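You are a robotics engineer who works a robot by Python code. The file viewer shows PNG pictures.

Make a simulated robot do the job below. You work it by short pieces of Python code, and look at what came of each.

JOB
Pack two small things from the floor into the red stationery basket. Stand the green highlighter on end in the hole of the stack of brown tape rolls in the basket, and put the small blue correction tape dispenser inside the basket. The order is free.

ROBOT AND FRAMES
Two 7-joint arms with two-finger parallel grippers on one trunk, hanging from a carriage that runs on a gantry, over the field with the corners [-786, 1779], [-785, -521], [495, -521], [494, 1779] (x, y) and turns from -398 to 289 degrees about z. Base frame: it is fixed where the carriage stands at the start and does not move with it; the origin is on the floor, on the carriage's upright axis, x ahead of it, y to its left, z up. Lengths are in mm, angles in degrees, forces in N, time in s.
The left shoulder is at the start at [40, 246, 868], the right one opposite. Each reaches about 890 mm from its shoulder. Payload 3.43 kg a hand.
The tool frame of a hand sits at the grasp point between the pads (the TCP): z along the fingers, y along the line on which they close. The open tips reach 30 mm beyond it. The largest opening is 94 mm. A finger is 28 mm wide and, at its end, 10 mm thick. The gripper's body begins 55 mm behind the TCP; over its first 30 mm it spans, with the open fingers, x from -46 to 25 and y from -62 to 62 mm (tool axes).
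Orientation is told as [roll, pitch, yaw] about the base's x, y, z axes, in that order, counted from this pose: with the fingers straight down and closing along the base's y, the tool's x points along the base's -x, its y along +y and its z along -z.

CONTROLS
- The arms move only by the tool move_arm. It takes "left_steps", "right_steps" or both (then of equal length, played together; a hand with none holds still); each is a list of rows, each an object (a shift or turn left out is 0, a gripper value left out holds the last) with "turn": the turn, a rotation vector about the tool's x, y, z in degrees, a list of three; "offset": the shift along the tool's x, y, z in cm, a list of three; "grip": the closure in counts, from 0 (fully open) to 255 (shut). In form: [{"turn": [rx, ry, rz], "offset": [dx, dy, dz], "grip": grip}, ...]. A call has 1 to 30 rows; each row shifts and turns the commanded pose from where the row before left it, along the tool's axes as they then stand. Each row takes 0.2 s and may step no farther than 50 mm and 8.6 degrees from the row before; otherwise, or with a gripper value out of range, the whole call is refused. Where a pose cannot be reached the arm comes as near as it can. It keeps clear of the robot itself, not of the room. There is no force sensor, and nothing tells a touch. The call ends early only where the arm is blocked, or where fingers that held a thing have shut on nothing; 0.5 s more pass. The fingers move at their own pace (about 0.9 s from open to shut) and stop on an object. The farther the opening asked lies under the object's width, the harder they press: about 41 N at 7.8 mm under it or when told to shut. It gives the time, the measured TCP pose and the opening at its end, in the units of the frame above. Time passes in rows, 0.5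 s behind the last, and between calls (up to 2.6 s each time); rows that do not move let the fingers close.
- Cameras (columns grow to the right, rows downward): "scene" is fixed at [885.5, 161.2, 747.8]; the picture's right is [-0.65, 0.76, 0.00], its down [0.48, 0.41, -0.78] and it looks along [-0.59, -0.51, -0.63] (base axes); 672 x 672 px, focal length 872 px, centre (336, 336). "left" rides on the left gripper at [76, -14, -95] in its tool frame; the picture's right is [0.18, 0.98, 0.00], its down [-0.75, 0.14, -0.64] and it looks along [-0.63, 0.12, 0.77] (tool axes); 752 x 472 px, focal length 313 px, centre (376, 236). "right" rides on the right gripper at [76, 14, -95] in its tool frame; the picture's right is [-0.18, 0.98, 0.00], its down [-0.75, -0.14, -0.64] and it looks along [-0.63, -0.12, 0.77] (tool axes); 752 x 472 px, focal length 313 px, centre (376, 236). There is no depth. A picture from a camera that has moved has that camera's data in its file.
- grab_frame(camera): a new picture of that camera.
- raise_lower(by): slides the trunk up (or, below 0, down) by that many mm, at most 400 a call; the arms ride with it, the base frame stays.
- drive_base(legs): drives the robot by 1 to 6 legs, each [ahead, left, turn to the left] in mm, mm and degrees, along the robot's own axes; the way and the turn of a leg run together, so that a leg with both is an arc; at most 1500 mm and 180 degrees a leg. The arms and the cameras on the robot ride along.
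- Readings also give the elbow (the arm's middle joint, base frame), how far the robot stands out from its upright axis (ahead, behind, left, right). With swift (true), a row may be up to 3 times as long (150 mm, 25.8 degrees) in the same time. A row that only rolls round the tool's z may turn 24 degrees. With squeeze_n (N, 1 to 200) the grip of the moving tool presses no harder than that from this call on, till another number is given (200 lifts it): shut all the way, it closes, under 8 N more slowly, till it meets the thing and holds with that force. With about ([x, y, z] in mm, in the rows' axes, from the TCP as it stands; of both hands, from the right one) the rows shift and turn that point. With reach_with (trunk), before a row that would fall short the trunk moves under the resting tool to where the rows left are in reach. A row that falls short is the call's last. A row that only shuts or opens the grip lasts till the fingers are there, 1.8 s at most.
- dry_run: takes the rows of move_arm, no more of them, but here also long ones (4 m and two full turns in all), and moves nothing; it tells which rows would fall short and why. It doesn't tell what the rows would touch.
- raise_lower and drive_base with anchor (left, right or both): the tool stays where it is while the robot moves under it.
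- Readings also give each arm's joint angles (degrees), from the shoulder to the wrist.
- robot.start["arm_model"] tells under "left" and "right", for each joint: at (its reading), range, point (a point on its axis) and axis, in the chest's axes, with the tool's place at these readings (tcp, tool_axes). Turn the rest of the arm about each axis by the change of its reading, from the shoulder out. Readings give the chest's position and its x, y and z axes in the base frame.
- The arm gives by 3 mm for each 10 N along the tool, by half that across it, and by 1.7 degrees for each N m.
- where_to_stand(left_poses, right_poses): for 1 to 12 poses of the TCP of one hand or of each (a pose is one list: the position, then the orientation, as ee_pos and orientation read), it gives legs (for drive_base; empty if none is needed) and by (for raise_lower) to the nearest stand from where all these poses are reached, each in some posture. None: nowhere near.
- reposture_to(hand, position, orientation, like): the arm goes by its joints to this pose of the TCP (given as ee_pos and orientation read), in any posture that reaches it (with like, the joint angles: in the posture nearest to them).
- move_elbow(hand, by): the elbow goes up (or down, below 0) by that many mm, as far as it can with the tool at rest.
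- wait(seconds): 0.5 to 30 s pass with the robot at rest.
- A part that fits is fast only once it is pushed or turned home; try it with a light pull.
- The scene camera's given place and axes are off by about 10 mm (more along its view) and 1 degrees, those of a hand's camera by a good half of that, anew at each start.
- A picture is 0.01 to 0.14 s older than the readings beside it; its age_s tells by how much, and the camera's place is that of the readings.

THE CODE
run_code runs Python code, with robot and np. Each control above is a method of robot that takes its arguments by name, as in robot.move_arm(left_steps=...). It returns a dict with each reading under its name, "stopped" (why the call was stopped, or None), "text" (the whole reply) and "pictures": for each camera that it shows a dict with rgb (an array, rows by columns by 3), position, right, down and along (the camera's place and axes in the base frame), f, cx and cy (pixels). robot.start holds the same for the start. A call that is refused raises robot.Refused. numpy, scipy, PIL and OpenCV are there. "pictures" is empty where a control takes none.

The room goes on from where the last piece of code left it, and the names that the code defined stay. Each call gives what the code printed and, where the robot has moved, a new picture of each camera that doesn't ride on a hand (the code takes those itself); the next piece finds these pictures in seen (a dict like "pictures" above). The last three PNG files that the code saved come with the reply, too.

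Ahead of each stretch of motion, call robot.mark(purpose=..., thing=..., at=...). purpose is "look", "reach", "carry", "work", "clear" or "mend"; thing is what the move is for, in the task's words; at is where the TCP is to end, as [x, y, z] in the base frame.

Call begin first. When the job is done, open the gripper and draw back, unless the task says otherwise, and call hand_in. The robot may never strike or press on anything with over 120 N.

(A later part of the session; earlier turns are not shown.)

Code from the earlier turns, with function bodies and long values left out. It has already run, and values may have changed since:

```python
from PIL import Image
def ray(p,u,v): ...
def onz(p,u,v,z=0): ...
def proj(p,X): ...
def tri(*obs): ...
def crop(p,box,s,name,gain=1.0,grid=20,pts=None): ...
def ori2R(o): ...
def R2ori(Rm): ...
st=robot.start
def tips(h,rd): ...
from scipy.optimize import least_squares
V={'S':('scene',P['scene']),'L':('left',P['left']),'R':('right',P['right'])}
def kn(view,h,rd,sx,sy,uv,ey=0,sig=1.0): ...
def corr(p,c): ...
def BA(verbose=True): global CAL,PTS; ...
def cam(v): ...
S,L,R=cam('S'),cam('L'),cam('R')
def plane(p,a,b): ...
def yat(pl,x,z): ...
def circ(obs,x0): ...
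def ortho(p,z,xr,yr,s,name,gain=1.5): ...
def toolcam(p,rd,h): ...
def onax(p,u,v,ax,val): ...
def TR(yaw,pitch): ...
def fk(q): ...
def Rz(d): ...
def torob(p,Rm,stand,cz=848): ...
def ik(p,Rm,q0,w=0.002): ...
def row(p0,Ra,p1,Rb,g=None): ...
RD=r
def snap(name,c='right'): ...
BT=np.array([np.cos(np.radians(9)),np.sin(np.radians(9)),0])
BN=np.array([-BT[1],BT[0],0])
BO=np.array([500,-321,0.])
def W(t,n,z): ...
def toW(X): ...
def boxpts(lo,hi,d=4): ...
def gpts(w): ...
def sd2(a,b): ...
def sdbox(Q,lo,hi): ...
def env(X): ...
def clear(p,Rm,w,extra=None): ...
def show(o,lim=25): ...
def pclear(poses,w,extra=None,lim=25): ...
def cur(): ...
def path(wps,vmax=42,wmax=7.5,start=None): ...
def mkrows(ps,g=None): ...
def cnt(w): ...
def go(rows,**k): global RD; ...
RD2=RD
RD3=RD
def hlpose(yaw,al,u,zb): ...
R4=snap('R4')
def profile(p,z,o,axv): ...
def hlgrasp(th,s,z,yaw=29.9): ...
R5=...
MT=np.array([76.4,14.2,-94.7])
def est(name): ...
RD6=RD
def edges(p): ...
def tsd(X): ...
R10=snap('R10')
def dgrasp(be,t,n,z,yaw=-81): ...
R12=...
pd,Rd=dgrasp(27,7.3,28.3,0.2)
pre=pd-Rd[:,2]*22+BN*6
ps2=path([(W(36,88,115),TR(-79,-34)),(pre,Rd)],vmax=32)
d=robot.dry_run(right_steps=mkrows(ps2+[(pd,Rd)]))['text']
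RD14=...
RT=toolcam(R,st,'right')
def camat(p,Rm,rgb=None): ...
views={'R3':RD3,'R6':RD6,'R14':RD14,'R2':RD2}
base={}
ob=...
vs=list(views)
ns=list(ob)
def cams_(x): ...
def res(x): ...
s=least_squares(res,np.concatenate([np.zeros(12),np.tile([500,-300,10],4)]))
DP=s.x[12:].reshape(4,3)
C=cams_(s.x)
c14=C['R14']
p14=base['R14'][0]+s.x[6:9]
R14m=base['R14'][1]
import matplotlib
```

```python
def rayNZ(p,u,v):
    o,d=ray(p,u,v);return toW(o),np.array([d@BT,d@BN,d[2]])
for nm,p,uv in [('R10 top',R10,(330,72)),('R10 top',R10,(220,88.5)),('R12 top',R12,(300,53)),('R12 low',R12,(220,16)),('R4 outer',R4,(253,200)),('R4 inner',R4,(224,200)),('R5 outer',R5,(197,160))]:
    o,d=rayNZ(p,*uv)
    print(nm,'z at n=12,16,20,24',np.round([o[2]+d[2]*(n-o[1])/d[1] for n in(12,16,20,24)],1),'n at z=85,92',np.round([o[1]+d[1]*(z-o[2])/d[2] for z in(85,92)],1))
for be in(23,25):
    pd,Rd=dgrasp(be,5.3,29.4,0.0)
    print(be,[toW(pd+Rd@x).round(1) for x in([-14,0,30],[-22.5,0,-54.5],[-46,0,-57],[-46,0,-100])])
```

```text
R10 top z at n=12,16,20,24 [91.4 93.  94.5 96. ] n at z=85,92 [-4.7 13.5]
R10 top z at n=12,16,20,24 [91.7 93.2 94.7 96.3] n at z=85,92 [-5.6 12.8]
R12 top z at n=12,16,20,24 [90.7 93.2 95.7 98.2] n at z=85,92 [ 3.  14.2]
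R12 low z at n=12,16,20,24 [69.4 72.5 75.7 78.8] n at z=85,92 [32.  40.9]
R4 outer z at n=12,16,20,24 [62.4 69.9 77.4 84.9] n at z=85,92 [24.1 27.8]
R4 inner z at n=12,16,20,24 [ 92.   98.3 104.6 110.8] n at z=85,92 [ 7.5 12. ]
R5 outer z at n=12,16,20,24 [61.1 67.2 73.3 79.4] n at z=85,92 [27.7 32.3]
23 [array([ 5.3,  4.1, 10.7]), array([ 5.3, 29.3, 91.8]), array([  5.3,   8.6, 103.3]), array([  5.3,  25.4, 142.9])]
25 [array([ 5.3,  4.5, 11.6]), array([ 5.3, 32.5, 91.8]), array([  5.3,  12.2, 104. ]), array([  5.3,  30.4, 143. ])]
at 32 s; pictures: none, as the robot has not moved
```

```python
pd,Rd=dgrasp(22,5.3,29.9,0.0,yaw=-80.6)
ps=path([(pd,Rd)],vmax=9,wmax=2.5,start=(p14,R14m))
go(mkrows(ps));print(pd)
RD15=RD;R15=snap('R15');pc,p_,R_=est('R15');print(pc)
c15=camat((pc+p_)/2,R_,R15['rgb'])
crop(c15,(250,110,500,270),6,'r.png',1.8,10,pts=list(DP)+[W(t,2.3,0) for t in range(-60,90,10)])
```

```text
{'stopped': None, 't': 32.7, 'right_ee_pos': [499.2, -292.2, 34.2], 'right_orientation': [0.1, -21.6, -80.7], 'right_gripper_width': 70.1, 'right_joint angles': [-35.8, 2.1, -0.3, 56.3, 21.7, -21.8, 89.3], 'right_elbow': [385.7, -213.4, 554.9], 'chest position': [446.6, 72.4, 846.0]}
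[ 500.76621637 -291.90062888   32.87270465]
[ 499.56449579 -290.68139904   33.05197345]
at 33 s; pictures: scene, r.png
```

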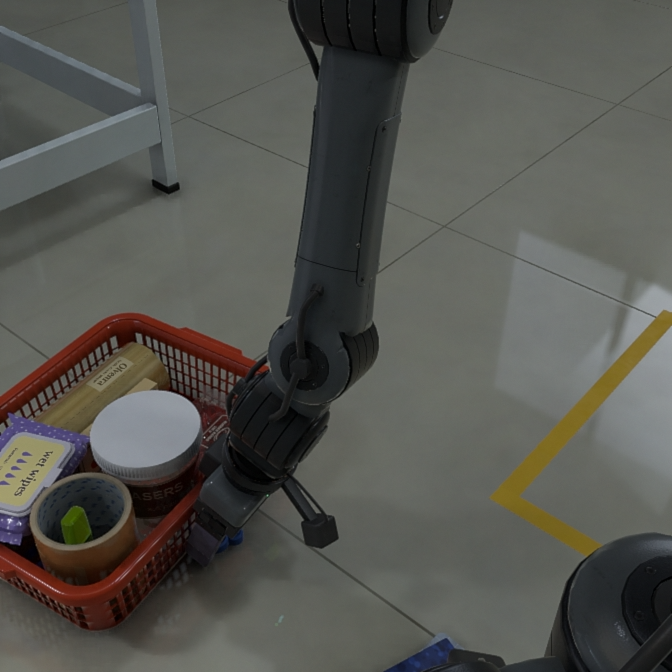

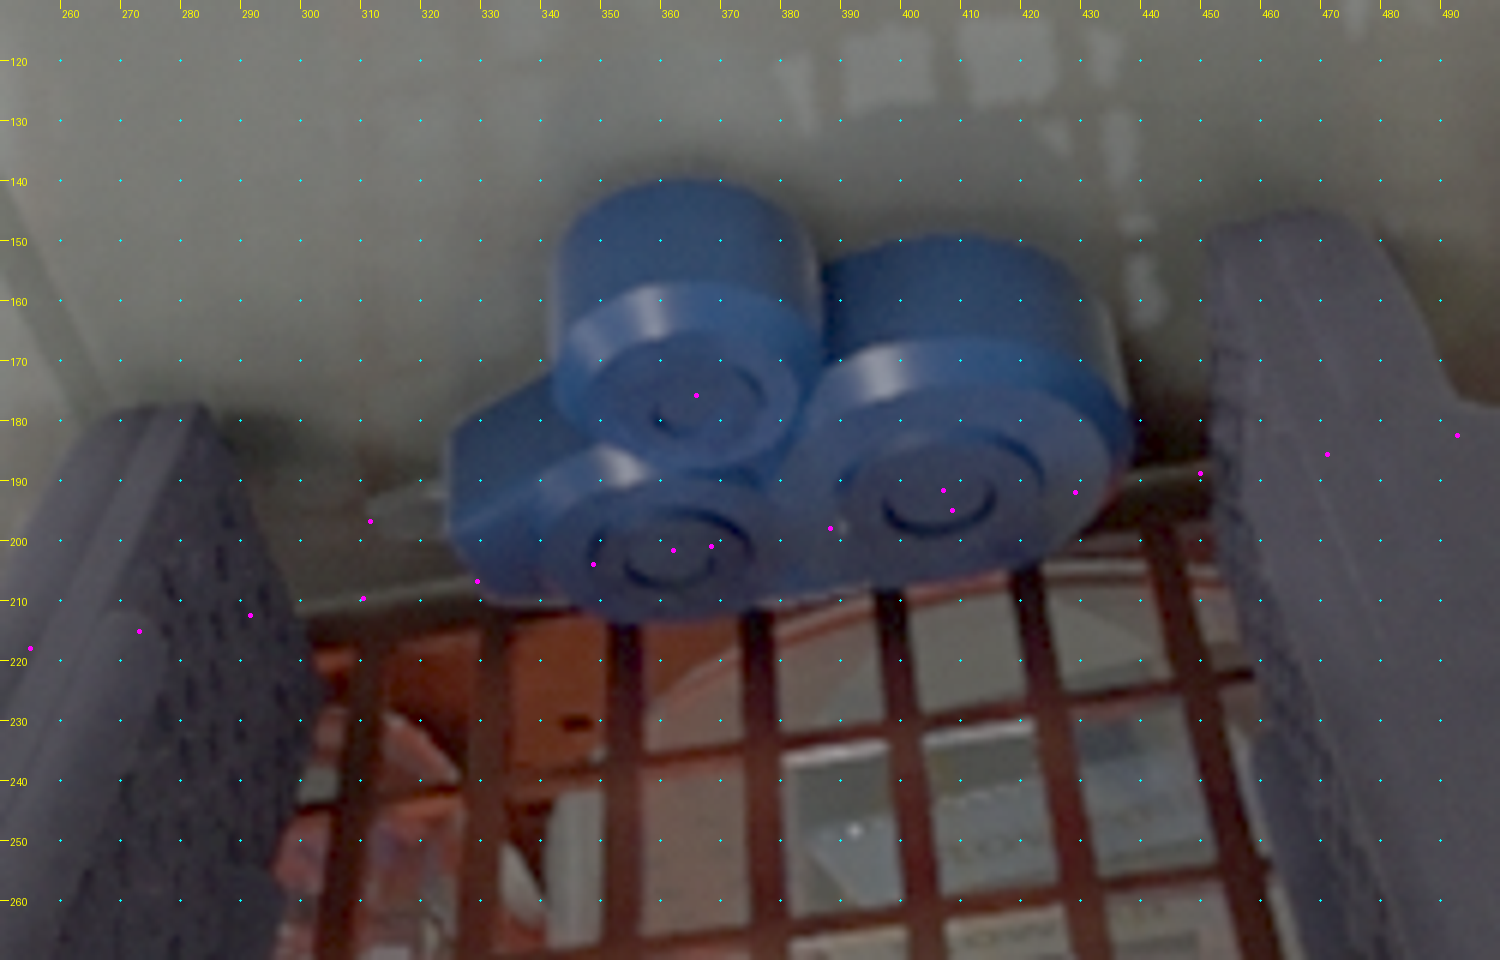

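```python
o15=[(366,178),(361.7,202.5),(407,192.5),(311.7,196.5)]
pm=(pc+p_)/2
s=least_squares(lambda x:np.concatenate([x/0.8]+[(proj(camat(pm+x,R_),X)-uv)/.6 for X,uv in zip(DP,o15)]),np.zeros(3))
p15=pm+s.x;cw=toW(p15+R_@[13.3,0,30]);print(s.x.round(1),'low corner',cw.round(1),'near corner',toW(p15+R_@[-13.3,0,30]).round(1))
dv=BT*np.clip(5.3-cw[0],-2,2)+BN*np.clip(29.4-cw[1],-1.5,0)+[0,0,np.clip(-0.4-cw[2],-1.5,-0.3)];print(dv)
go([row(p_,R_,p_+dv,R_),{'grip':255}],squeeze_n=15)
RD16=RD;R16=snap('R16');print(est('R16')[0])
crop(R16,(250,110,500,270),6,'r.png',1.8,10)
```

```text
[ 0.1  0.4 -0.1] low corner [ 4.2 31.   0.7] near corner [ 4.4  6.3 10.5]
[ 1.27408676 -1.31690217 -1.14653866]
{'stopped': None, 't': 34.7, 'right_ee_pos': [501.4, -292.3, 33.8], 'right_orientation': [0.1, -21.7, -80.5], 'right_gripper_width': 56.2, 'right_joint angles': [-35.6, 2.2, -0.2, 56.0, 21.4, -21.6, 89.3], 'right_elbow': [387.7, -211.8, 549.4], 'chest position': [446.7, 71.5, 846.8]}
[ 502.35445468 -292.77238825   33.13690444]
at 35 s; pictures: scene, r.png
```

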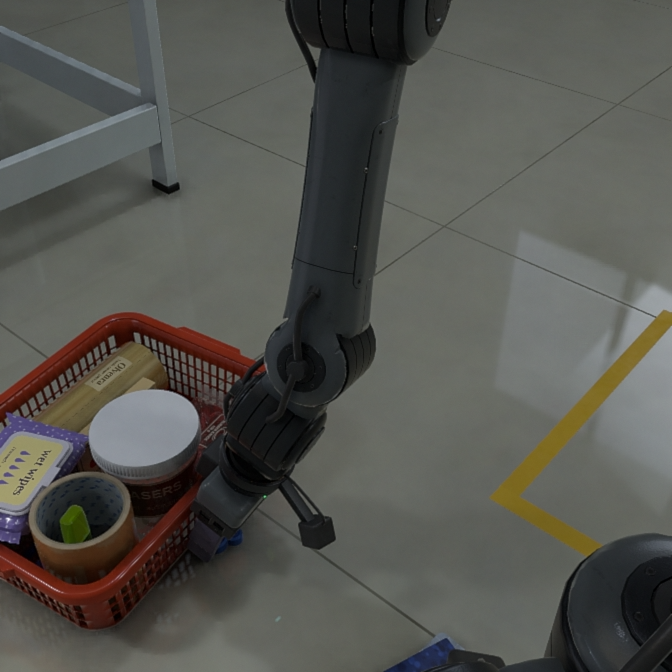

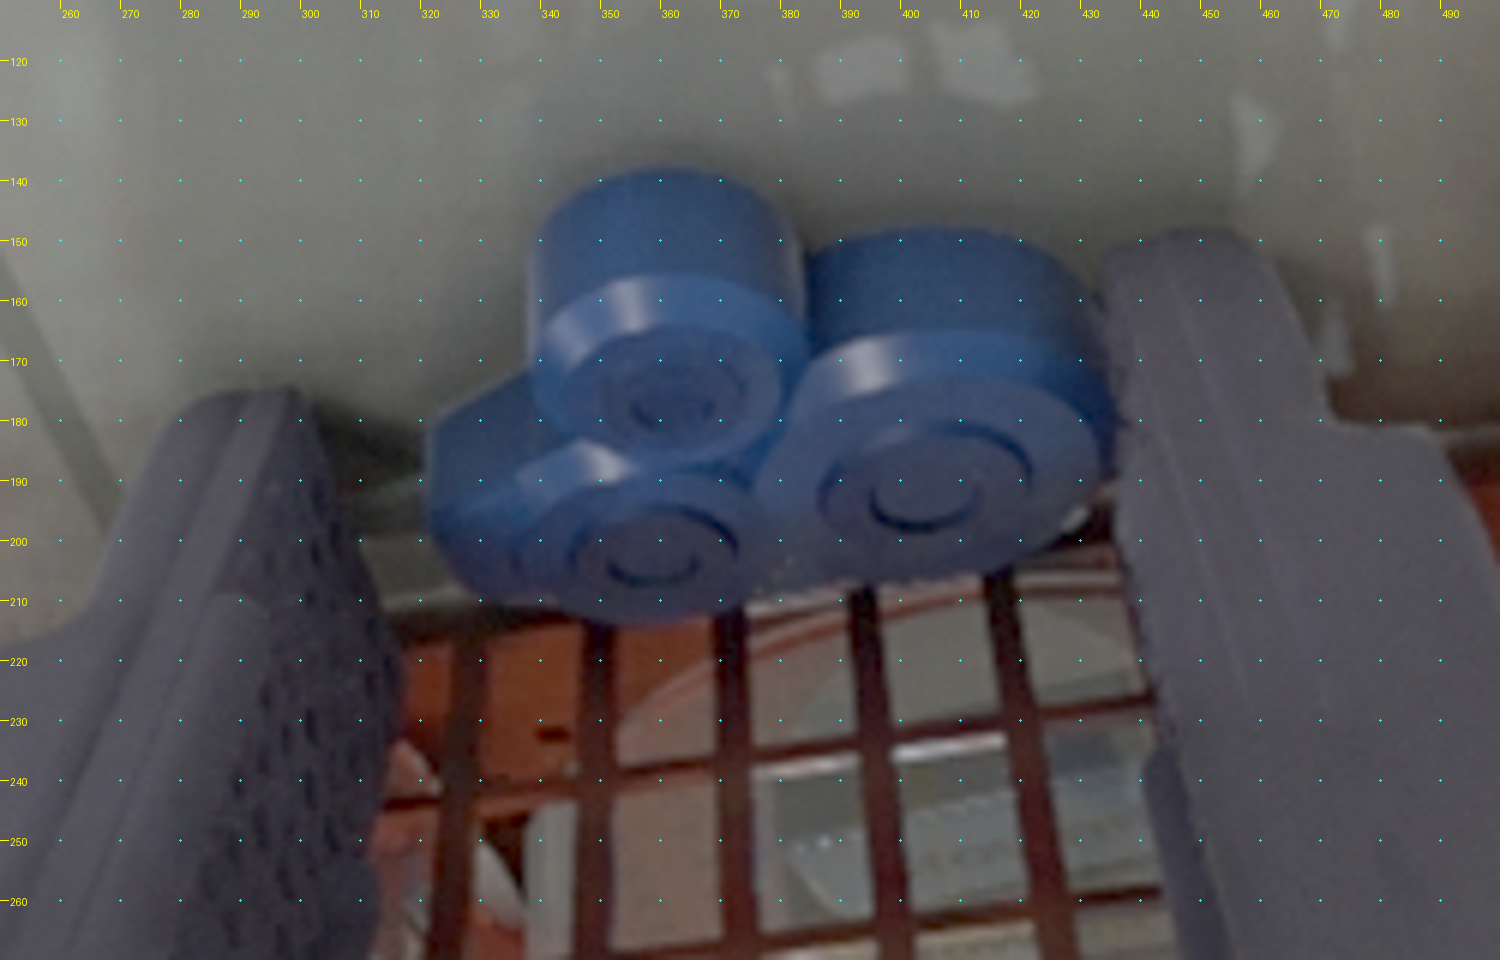

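```python
robot.mark(purpose='carry',thing='small blue correction tape dispenser',at=[420.,-378.,70.])
p_,R_=cur()
go(mkrows(path([(p_+BN*24+[0,0,24],R_)],vmax=14)))
RD17=RD;R17=snap('R17')
crop(R17,(250,110,500,270),6,'r.png',1.8,10)
def bluec(p):
    g=p['rgb'][125:225,310:445].astype(float);m=(g[...,2]-g[...,0])>0.3*g[...,2];m&=g[...,2]>20;v,u=np.nonzero(m);return round(u.mean()+310,2),round(v.mean()+125,2),int(m.sum())
print(bluec(R16),bluec(R17))
```

```text
{'stopped': None, 't': 36.1, 'right_ee_pos': [496.8, -270.1, 57.3], 'right_orientation': [0.1, -21.8, -80.5], 'right_gripper_width': 56.2, 'right_joint angles': [-40.1, 0.4, -1.7, 64.8, 24.9, -25.2, 86.5], 'right_elbow': [363.1, -207.9, 565.7], 'chest position': [447.0, 69.9, 847.6]}
(np.float64(377.18), np.float64(176.92), 6127) (np.float64(377.02), np.float64(177.83), 6340)
at 36 s; pictures: scene, r.png
```

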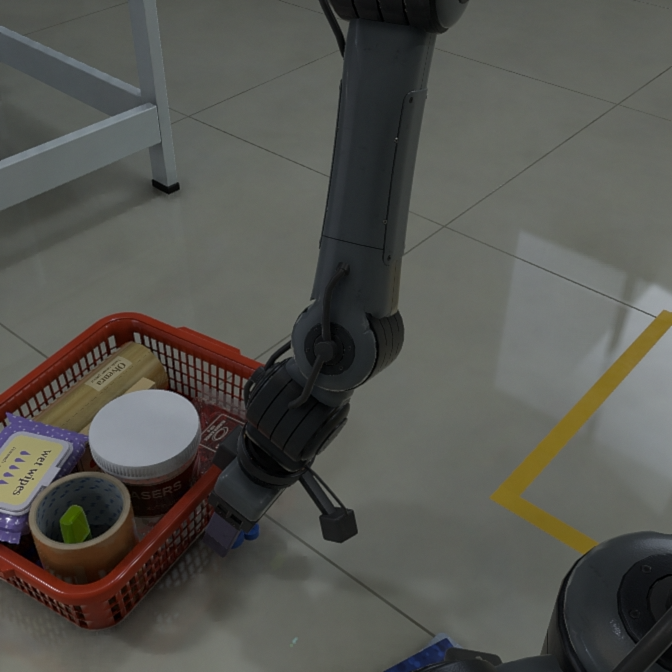

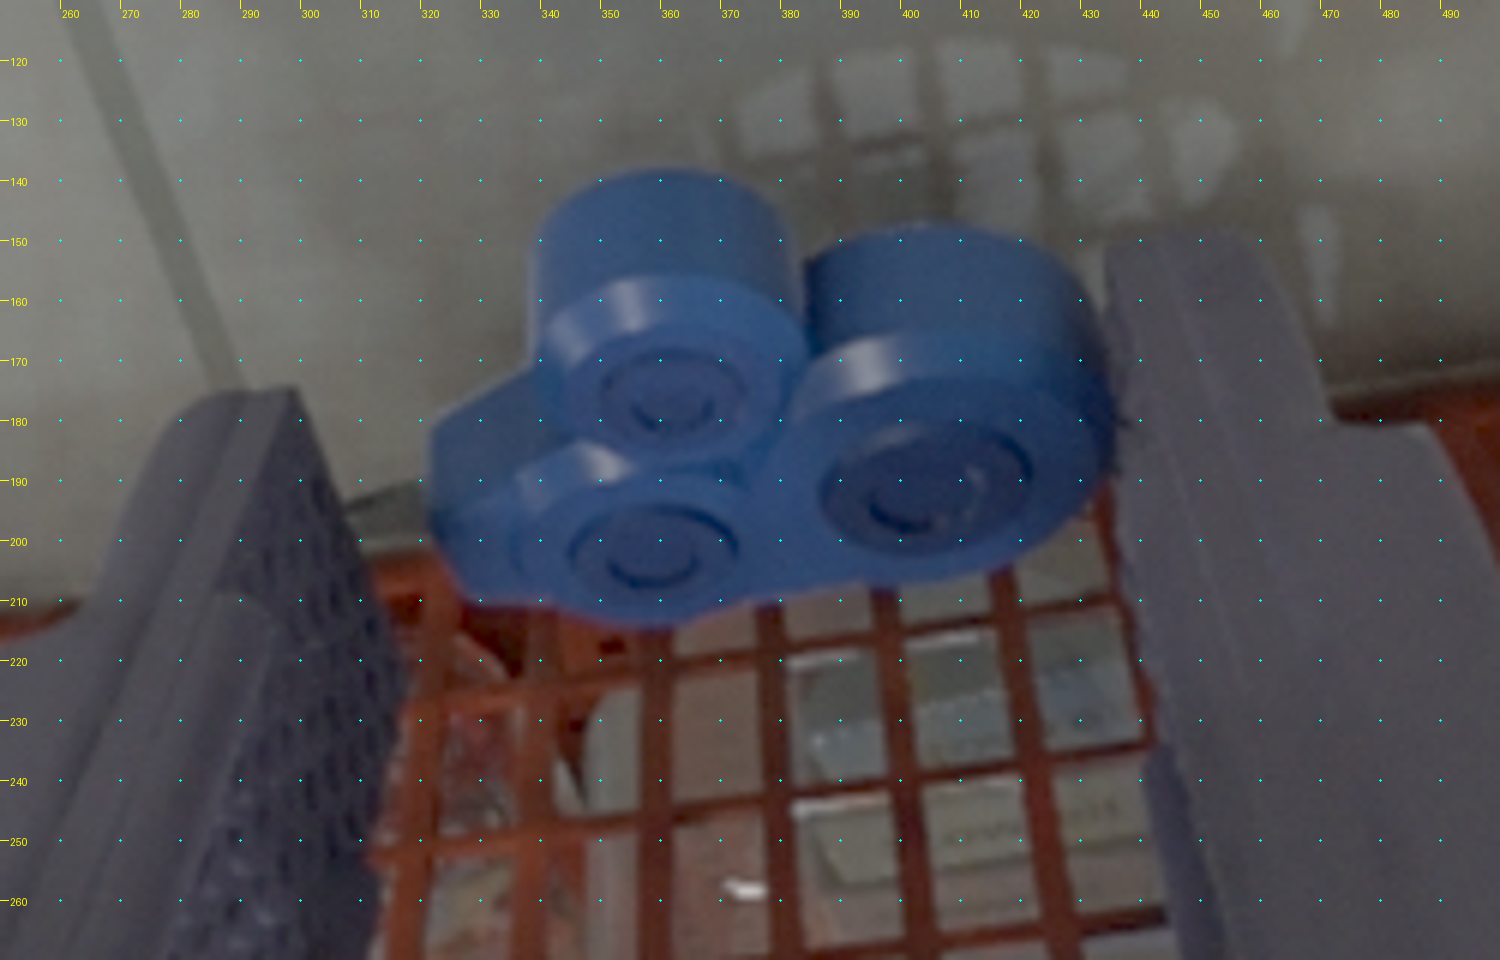

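```python
im=Image.new('RGB',(1600,1000));im.paste(ortho(R,90,(320,520),(-530,-280),4,None),(0,0));im.paste(ortho(R,33,(320,520),(-530,-280),4,None),(800,0));im.save('o.png')
print('end rim inner (R)',[toW(onz(R,u,v,90)).round(1) for u,v in((300,163.5),(380,134))],'S',[toW(onz(S,u,v,88)).round(1) for u,v in((170,331),(260,370))])
print([toW(PTS[k]).round(1) for k in('lab1','lab2','lab3','lab4','box1','box2')])
R16m=ori2R(RD16['right_orientation']);p16=W(5.3,29.6,0.3)-R16m@[13.3,0,30]
DL=(boxpts([-23,8,0],[33.5,44,12],3)@np.array([BT,BN,[0,0,1]])+BO-p16)@R16m;dc_t=R16m.T@(W(5.3,23,0)-p16)
def dplace(t,n,z,yaw,be):
    Rm=TR(yaw,-be);return W(t,n,z)-Rm@dc_t,Rm
G=gpts(64);ALL=np.vstack([v[::5] for v in G.values()])
outp=[]
for yaw in(-81,-65,-50,-35,-20,9):
    for be in(22,15):
        best=(-99,)
        for t in(-96,-90,-84,-78,-72):
            for n in(-72,-65,-58):
                p,Rm=dplace(t,n,37,yaw,be);e=env(ALL@Rm.T+p);c=min(e[k].min() for k in('rim','wall','jar','box','case'))
                if c>best[0]:best=(round(c,1),t,n)
        print(yaw,be,best,show(clear(*dplace(best[1],best[2],37,yaw,be),64,DL),18))
```

```text
end rim inner (R) [array([-140.4, -136.7,   90. ]), array([-143.2,  -28.3,   90. ])] S [array([-148.1, -167.6,   88. ]), array([-147.1,  -36.4,   88. ])]
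[array([-111. ,  -64.1,   33.9]), array([-111.5,  -30.9,   33.3]), array([-58.8, -30.8,  33.5]), array([-60.3, -64.9,  35.3]), array([ -71.2, -138.9,   85.7]), array([ -71.1, -121.5,   85.7])]
-81 22 (np.float64(6.6), -84, -72) {'load-bag': 1.8, 'fing-bag': 2.0, 'body-jar': 5.5, 'fing-jar': 6.6, 'rail-jar': 7.1, 'fing-wall': 11.4, 'fing-rim': 14.1}
-81 15 (np.float64(6.6), -84, -65) {'load-bag': 0.2, 'fing-bag': 2.9, 'body-jar': 6.4, 'fing-jar': 6.6, 'rail-jar': 7.1, 'fing-wall': 11.6, 'fing-rim': 14.1}
-65 22 (np.float64(7.6), -84, -72) {'load-bag': 1.8, 'fing-bag': 2.0, 'fing-rim': 7.2, 'fing-wall': 8.3, 'fing-jar': 9.2, 'rail-jar': 10.6, 'body-jar': 14.4, 'rail-rim': 15.4}
-65 15 (np.float64(9.2), -84, -72) {'load-bag': 0.2, 'fing-bag': 2.9, 'fing-jar': 9.2, 'fing-wall': 9.5, 'fing-rim': 9.5, 'rail-jar': 9.7, 'body-jar': 12.5}
-50 22 (np.float64(5.2), -84, -58) {'load-bag': 1.8, 'fing-bag': 2.0, 'fing-rim': 4.6, 'fing-wall': 7.1, 'fing-jar': 8.6, 'rail-rim': 15.0}
-50 15 (np.float64(8.8), -84, -72) {'load-bag': 0.2, 'fing-bag': 2.9, 'fing-jar': 7.9, 'fing-rim': 8.9, 'rail-jar': 10.6, 'fing-wall': 10.9, 'body-jar': 15.7}
-35 22 (np.float64(7.7), -78, -58) {'load-bag': 1.8, 'fing-bag': 2.0, 'fing-jar': 5.9, 'fing-rim': 10.6, 'fing-wall': 13.7, 'rail-rim': 15.0, 'load-jar': 17.7}
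-35 15 (np.float64(11.9), -84, -58) {'load-bag': 0.2, 'fing-bag': 2.9, 'fing-jar': 10.9, 'fing-rim': 11.8, 'fing-wall': 14.3}
-20 22 (np.float64(11.9), -84, -72) {'load-bag': 1.8, 'fing-bag': 2.0, 'fing-rim': 10.4, 'fing-box': 11.5, 'fing-wall': 14.1, 'rail-rim': 15.0, 'load-box': 15.2, 'fing-case': 17.2, 'fing-jar': 17.5}
-20 15 (np.float64(14.8), -84, -58) {'load-bag': 0.2, 'fing-bag': 2.9, 'fing-rim': 14.1, 'fing-wall': 16.0, 'fing-box': 16.8}
9 22 (np.float64(13.2), -96, -58) {'load-bag': 1.8, 'fing-bag': 2.0, 'fing-box': 13.2, 'fing-rim': 14.9, 'rail-rim': 15.1, 'fing-wall': 16.7}
9 15 (np.float64(12.8), -96, -58) {'load-bag': 0.2, 'fing-bag': 2.9, 'fing-box': 12.8, 'fing-wall': 17.0}
at 36 s; pictures: o.png
```

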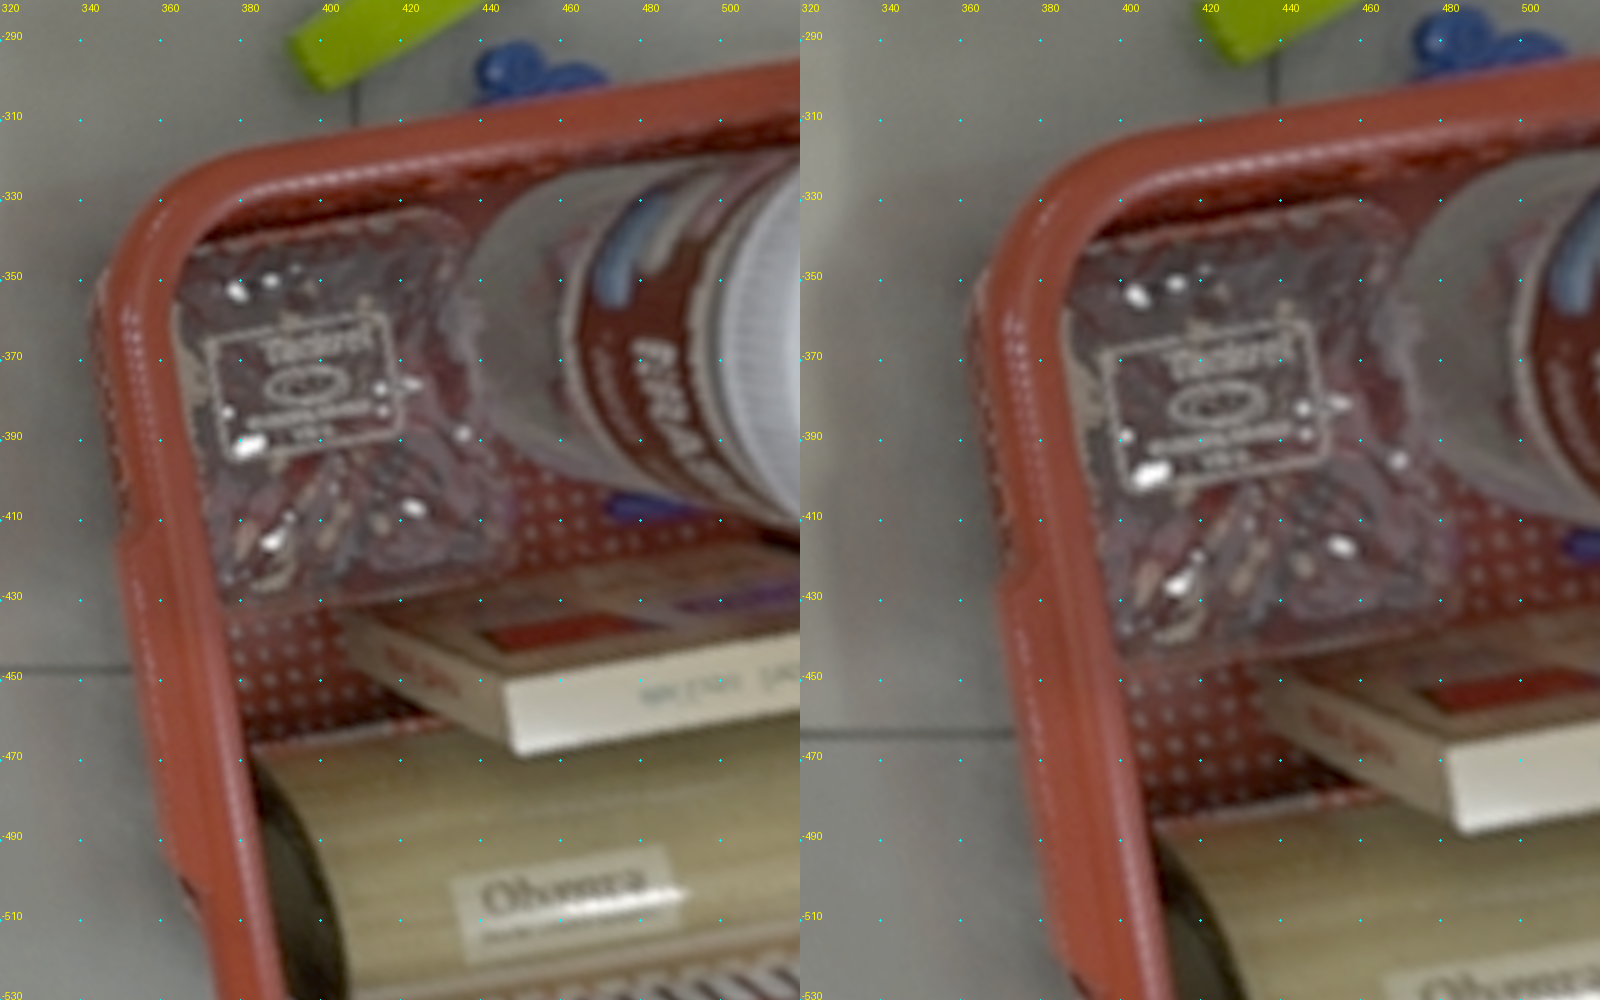

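```python
pf,Rf=dplace(-85,-63,37,-18,19)
def wp(t,n,z,yaw,be): return dplace(t,n,z,yaw,be)
ps=path([wp(-25,66,85,-72,22),wp(-80,15,122,-45,21),wp(-90,-58,105,-20,19),(pf+[0,0,18],Rf)],vmax=30)
c=pclear(ps,57,DL);print(len(ps),c,show(clear(pf,Rf,65,DL),18))
d=robot.dry_run(right_steps=mkrows(ps+[(pf,Rf)]))['text'];print(d)
if 'every row' in d and min(c.values())>9:
    robot.mark(purpose='carry',thing='small blue correction tape dispenser',at=[float(x) for x in pf.round()])
    go(mkrows(ps));print(pf+[0,0,18])
    RD18=RD;R18=snap('R18');S18=snap('S18','scene');print(est('R18')[0])
    crop(R18,(126,0,626,330),3,'r.png',1.7,20)
    crop(S18,(140,330,320,520),6,'s.png',1.6,20)
```

```text
16 {'fing-box': 14.6, 'load-rim': 14.8, 'fing-rim': 17.0, 'load-bag': 19.2, 'fing-bag': 20.4, 'load-box': 20.8, 'fing-jar': 21.2, 'fing-wall': 21.4, 'load-wall': 23.2, 'load-floor': 24.2, 'fing-floor': 24.2} {'load-bag': 1.2, 'fing-bag': 2.4, 'fing-rim': 13.4, 'fing-box': 14.6, 'fing-wall': 16.8, 'rail-rim': 17.4}
every row is in reach
{'stopped': None, 't': 39.5, 'right_ee_pos': [424.3, -396.4, 87.2], 'right_orientation': [-0.3, -19.0, -17.8], 'right_gripper_width': 56.2, 'right_joint angles': [-50.0, 24.2, -18.8, 54.5, 17.0, 7.9, 64.5], 'right_elbow': [370.5, -340.0, 625.0], 'chest position': [446.2, 71.9, 847.2]}
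[ 422.33573514 -395.29704128   88.30607246]
[ 425.51911005 -397.49231843   87.70432525]
at 39 s; pictures: scene, r.png, s.png
```

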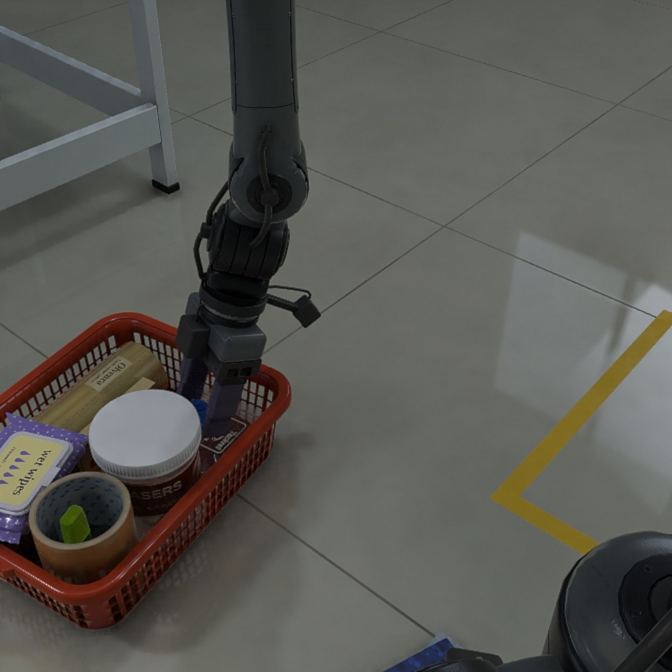

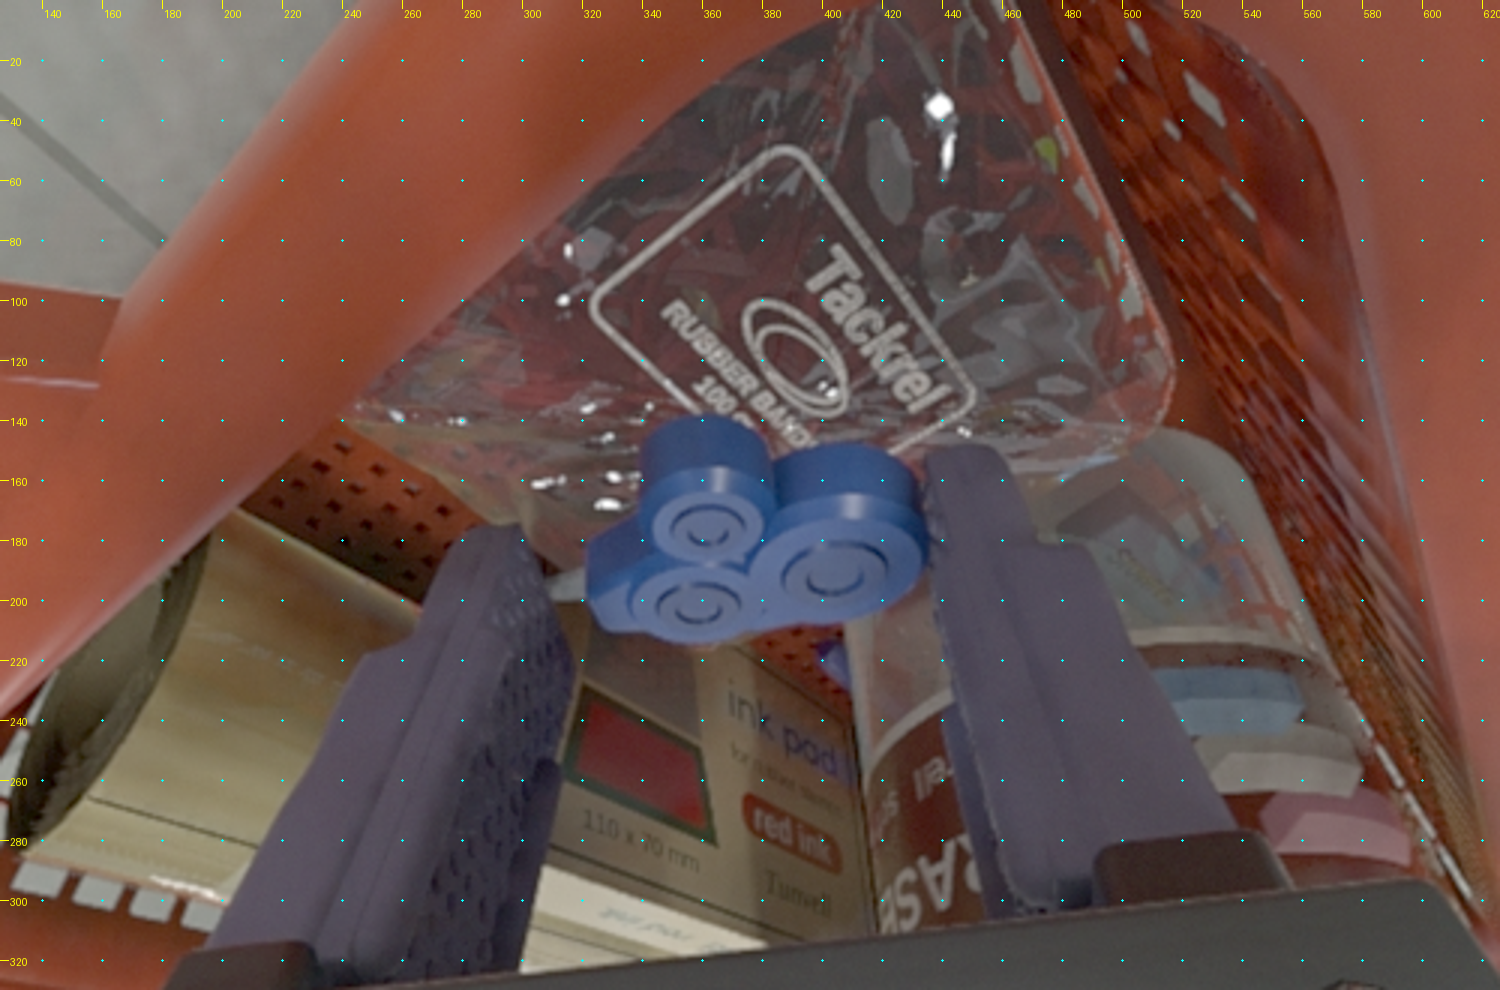

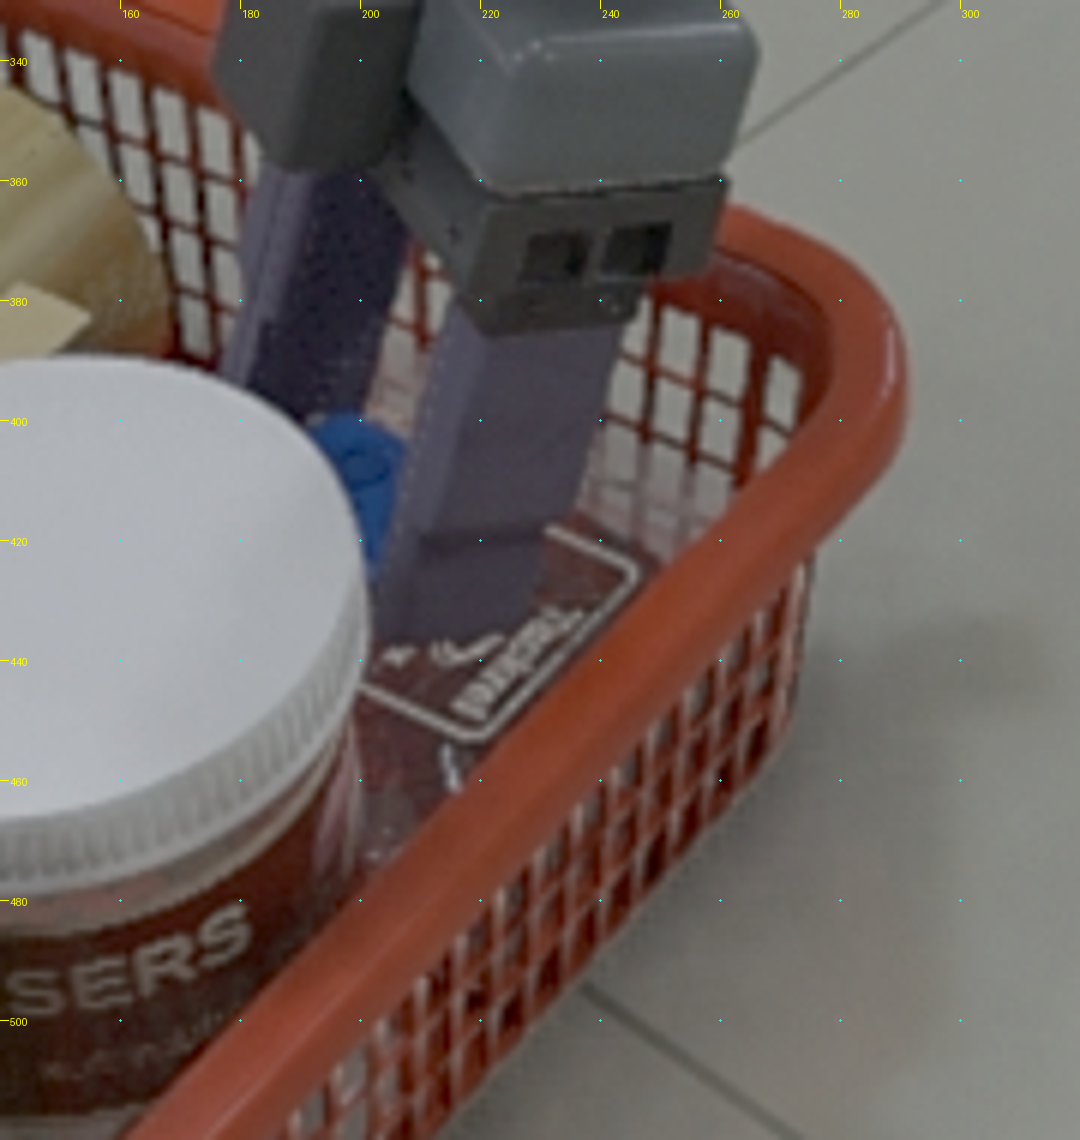

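```python
print(tri((S,222,434.5),(R,381.5,160.5)))
pc,p_,R_=est('R18');pm=(pc+p_)/2
ps=path([(pf+[0,0,-0.3],Rf)],vmax=9,start=(pm,R_))
go(mkrows(ps))
if RD['stopped'] is None:
    robot.mark(purpose='clear',thing='small blue correction tape dispenser',at=[float(x) for x in pf.round()])
    go([{'grip':cnt(66)}])
R19=snap('R19');S19=snap('S19','scene')
crop(R19,(126,0,626,330),3,'r.png',1.7,20)
```

```text
(array([ 424.4, -380.3,   34.1]), [array([0.3, 0.1]), array([-0.2,  0.2])])
{'stopped': None, 't': 40.3, 'right_ee_pos': [421.9, -393.6, 68.9], 'right_orientation': [0.2, -19.2, -18.0], 'right_gripper_width': 56.2, 'right_joint angles': [-45.7, 21.7, -19.2, 46.6, 16.6, 11.9, 64.0], 'right_elbow': [379.6, -323.0, 604.4], 'chest position': [446.5, 72.3, 847.2]}
{'stopped': None, 't': 41.2, 'right_ee_pos': [421.8, -393.6, 68.8], 'right_orientation': [0.2, -19.2, -18.0], 'right_gripper_width': 66.0, 'right_joint angles': [-45.7, 21.7, -19.2, 46.6, 16.6, 11.9, 64.0], 'right_elbow': [381.1, -322.0, 604.0], 'chest position': [446.4, 72.1, 847.2]}
at 41 s; pictures: scene, r.png
```

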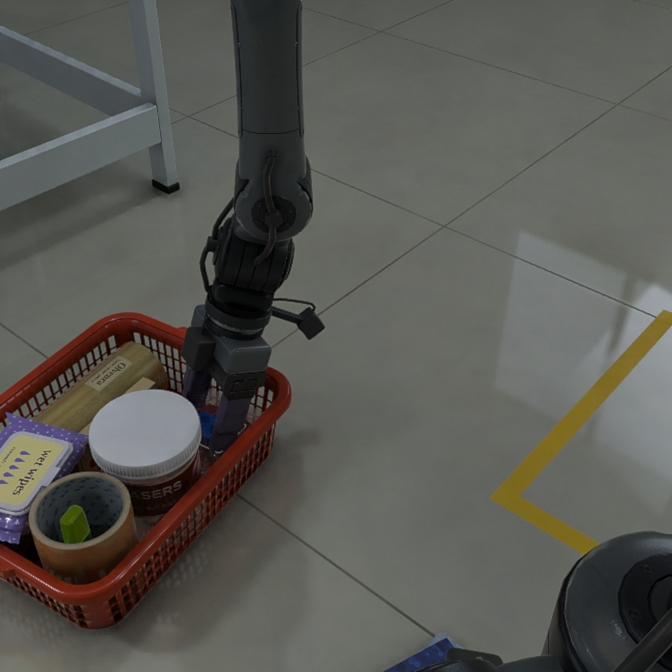

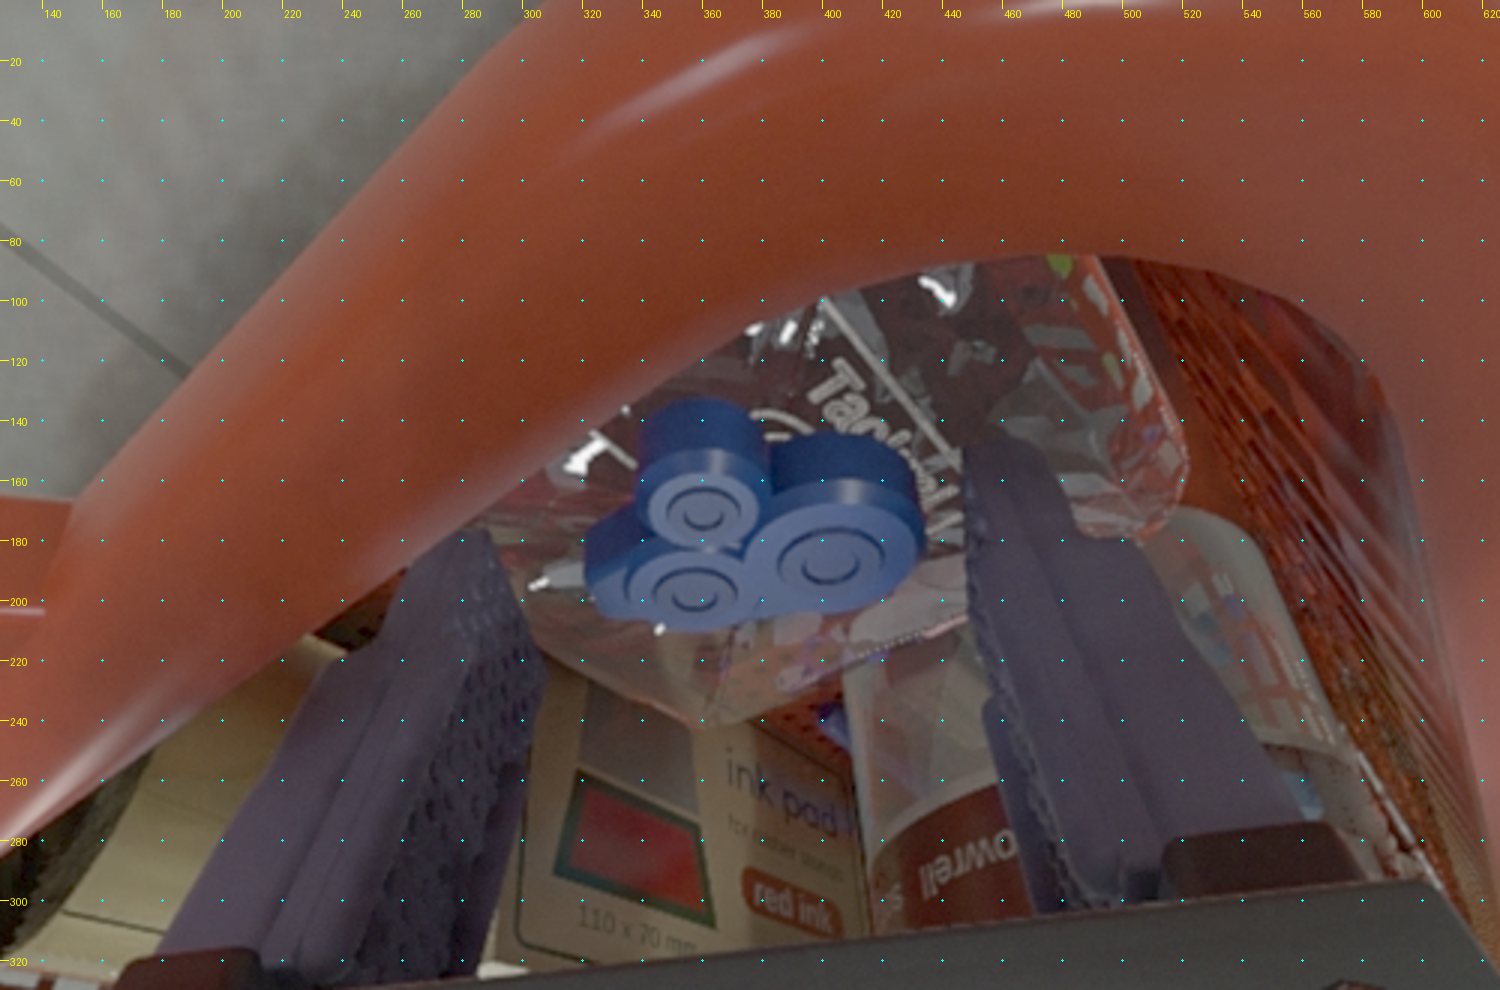

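```python
p_,R_=cur();end=np.array([425,-345,270.])
ps=path([(p_+[-3,2,100],R_),(end,TR(-18,-12))],vmax=36)
rows=mkrows(ps)
for r_,(p,_) in zip(rows,ps):
    if p[2]>175:r_['grip']=0
c=pclear(ps[1:],66);c2=pclear([q for q in ps if q[0][2]>150],94);d=robot.dry_run(right_steps=rows)['text'];print(len(rows),c,c2,d)
if 'every row' in d:
    robot.mark(purpose='clear',thing='small blue correction tape dispenser',at=[float(x) for x in end])
    go(rows)
    R20=snap('R20');S20=snap('S20','scene')
    crop(R20,(0,0,752,472),2,'r.png',1.4,None)
    crop(S20,(0,300,320,640),4,'s.png',1.5,20)
```

```text
8 {'fing-bag': 10.2, 'fing-rim': 14.6, 'fing-box': 16.1, 'fing-wall': 17.6, 'fing-jar': 21.0} {} every row is in reach
{'stopped': None, 't': 43.3, 'right_ee_pos': [423.0, -345.4, 272.3], 'right_orientation': [-0.2, -12.1, -17.9], 'right_gripper_width': 94.1, 'right_joint angles': [-65.7, 62.8, -51.6, 106.6, 45.7, -24.4, 83.5], 'right_elbow': [476.0, -477.8, 756.8], 'chest position': [446.5, 70.8, 846.6]}
at 43 s; pictures: scene, r.png, s.png
```

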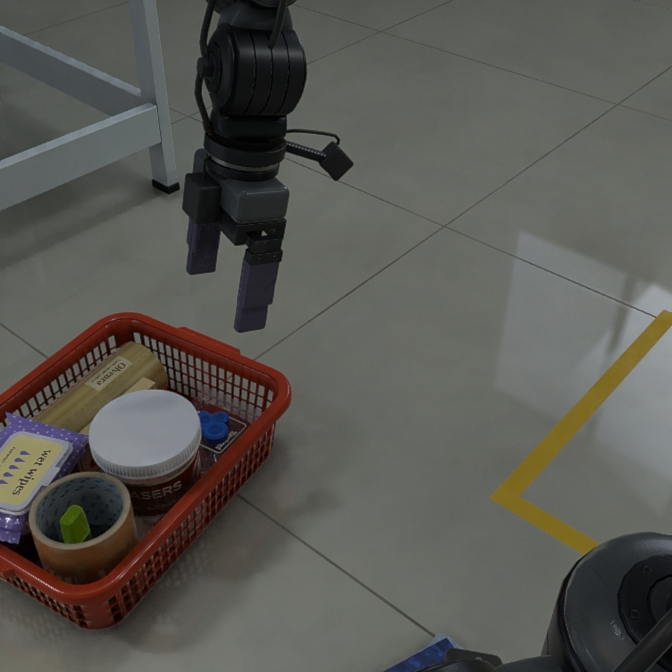

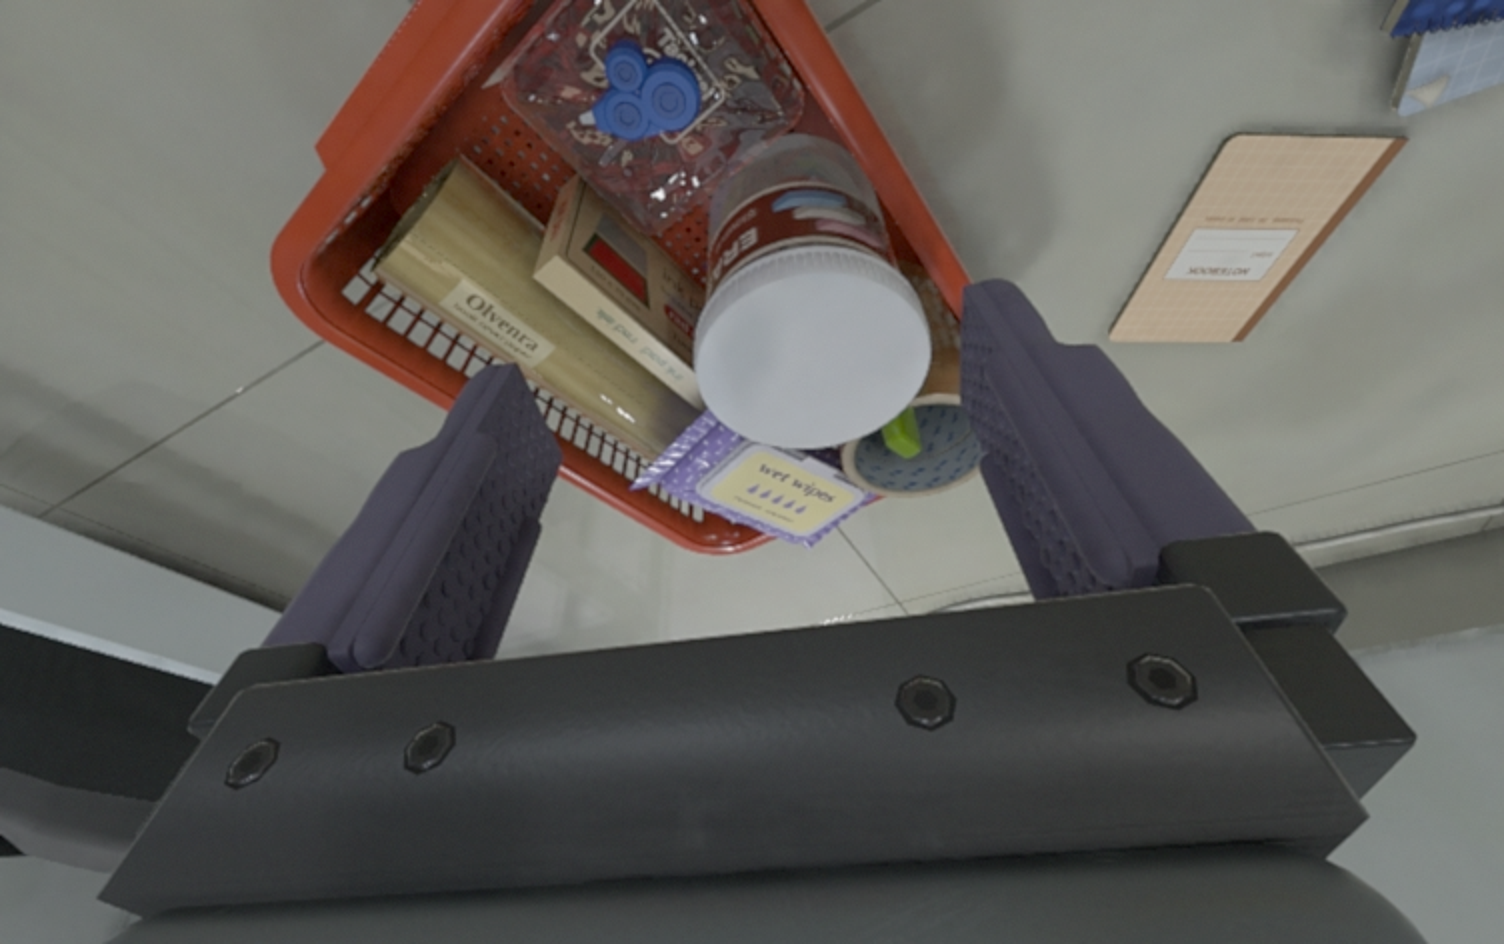

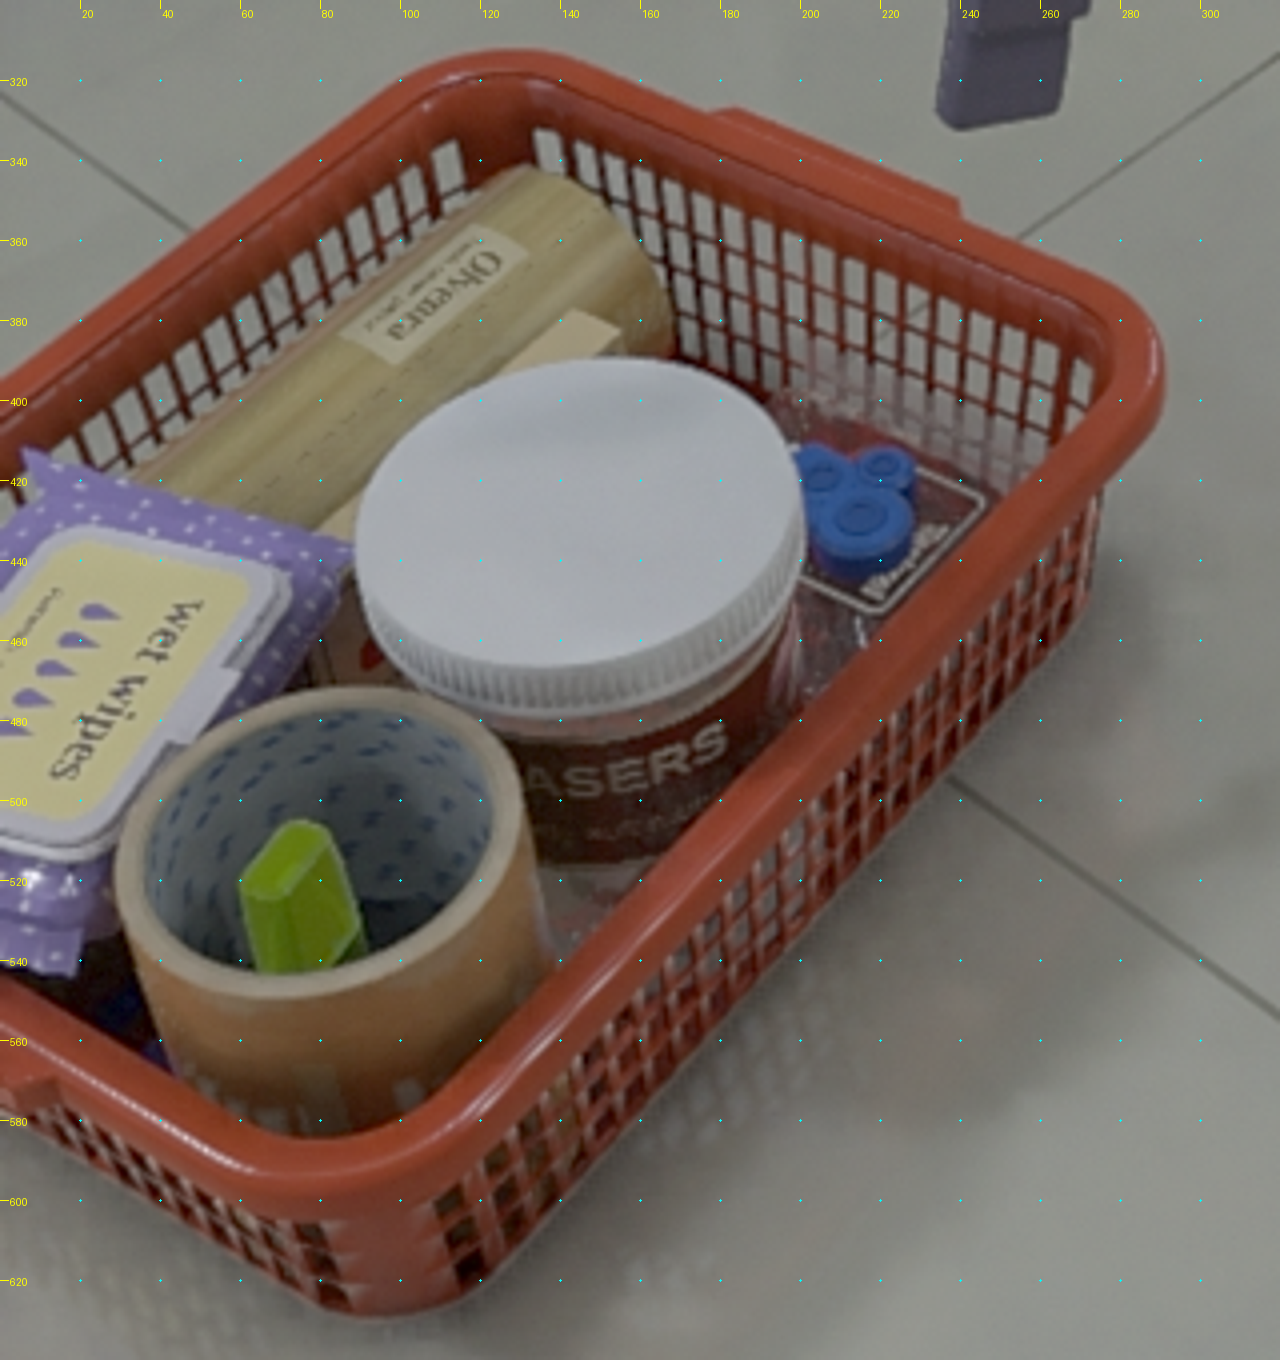

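Request:
hand_in()

```text
Handed in.
```

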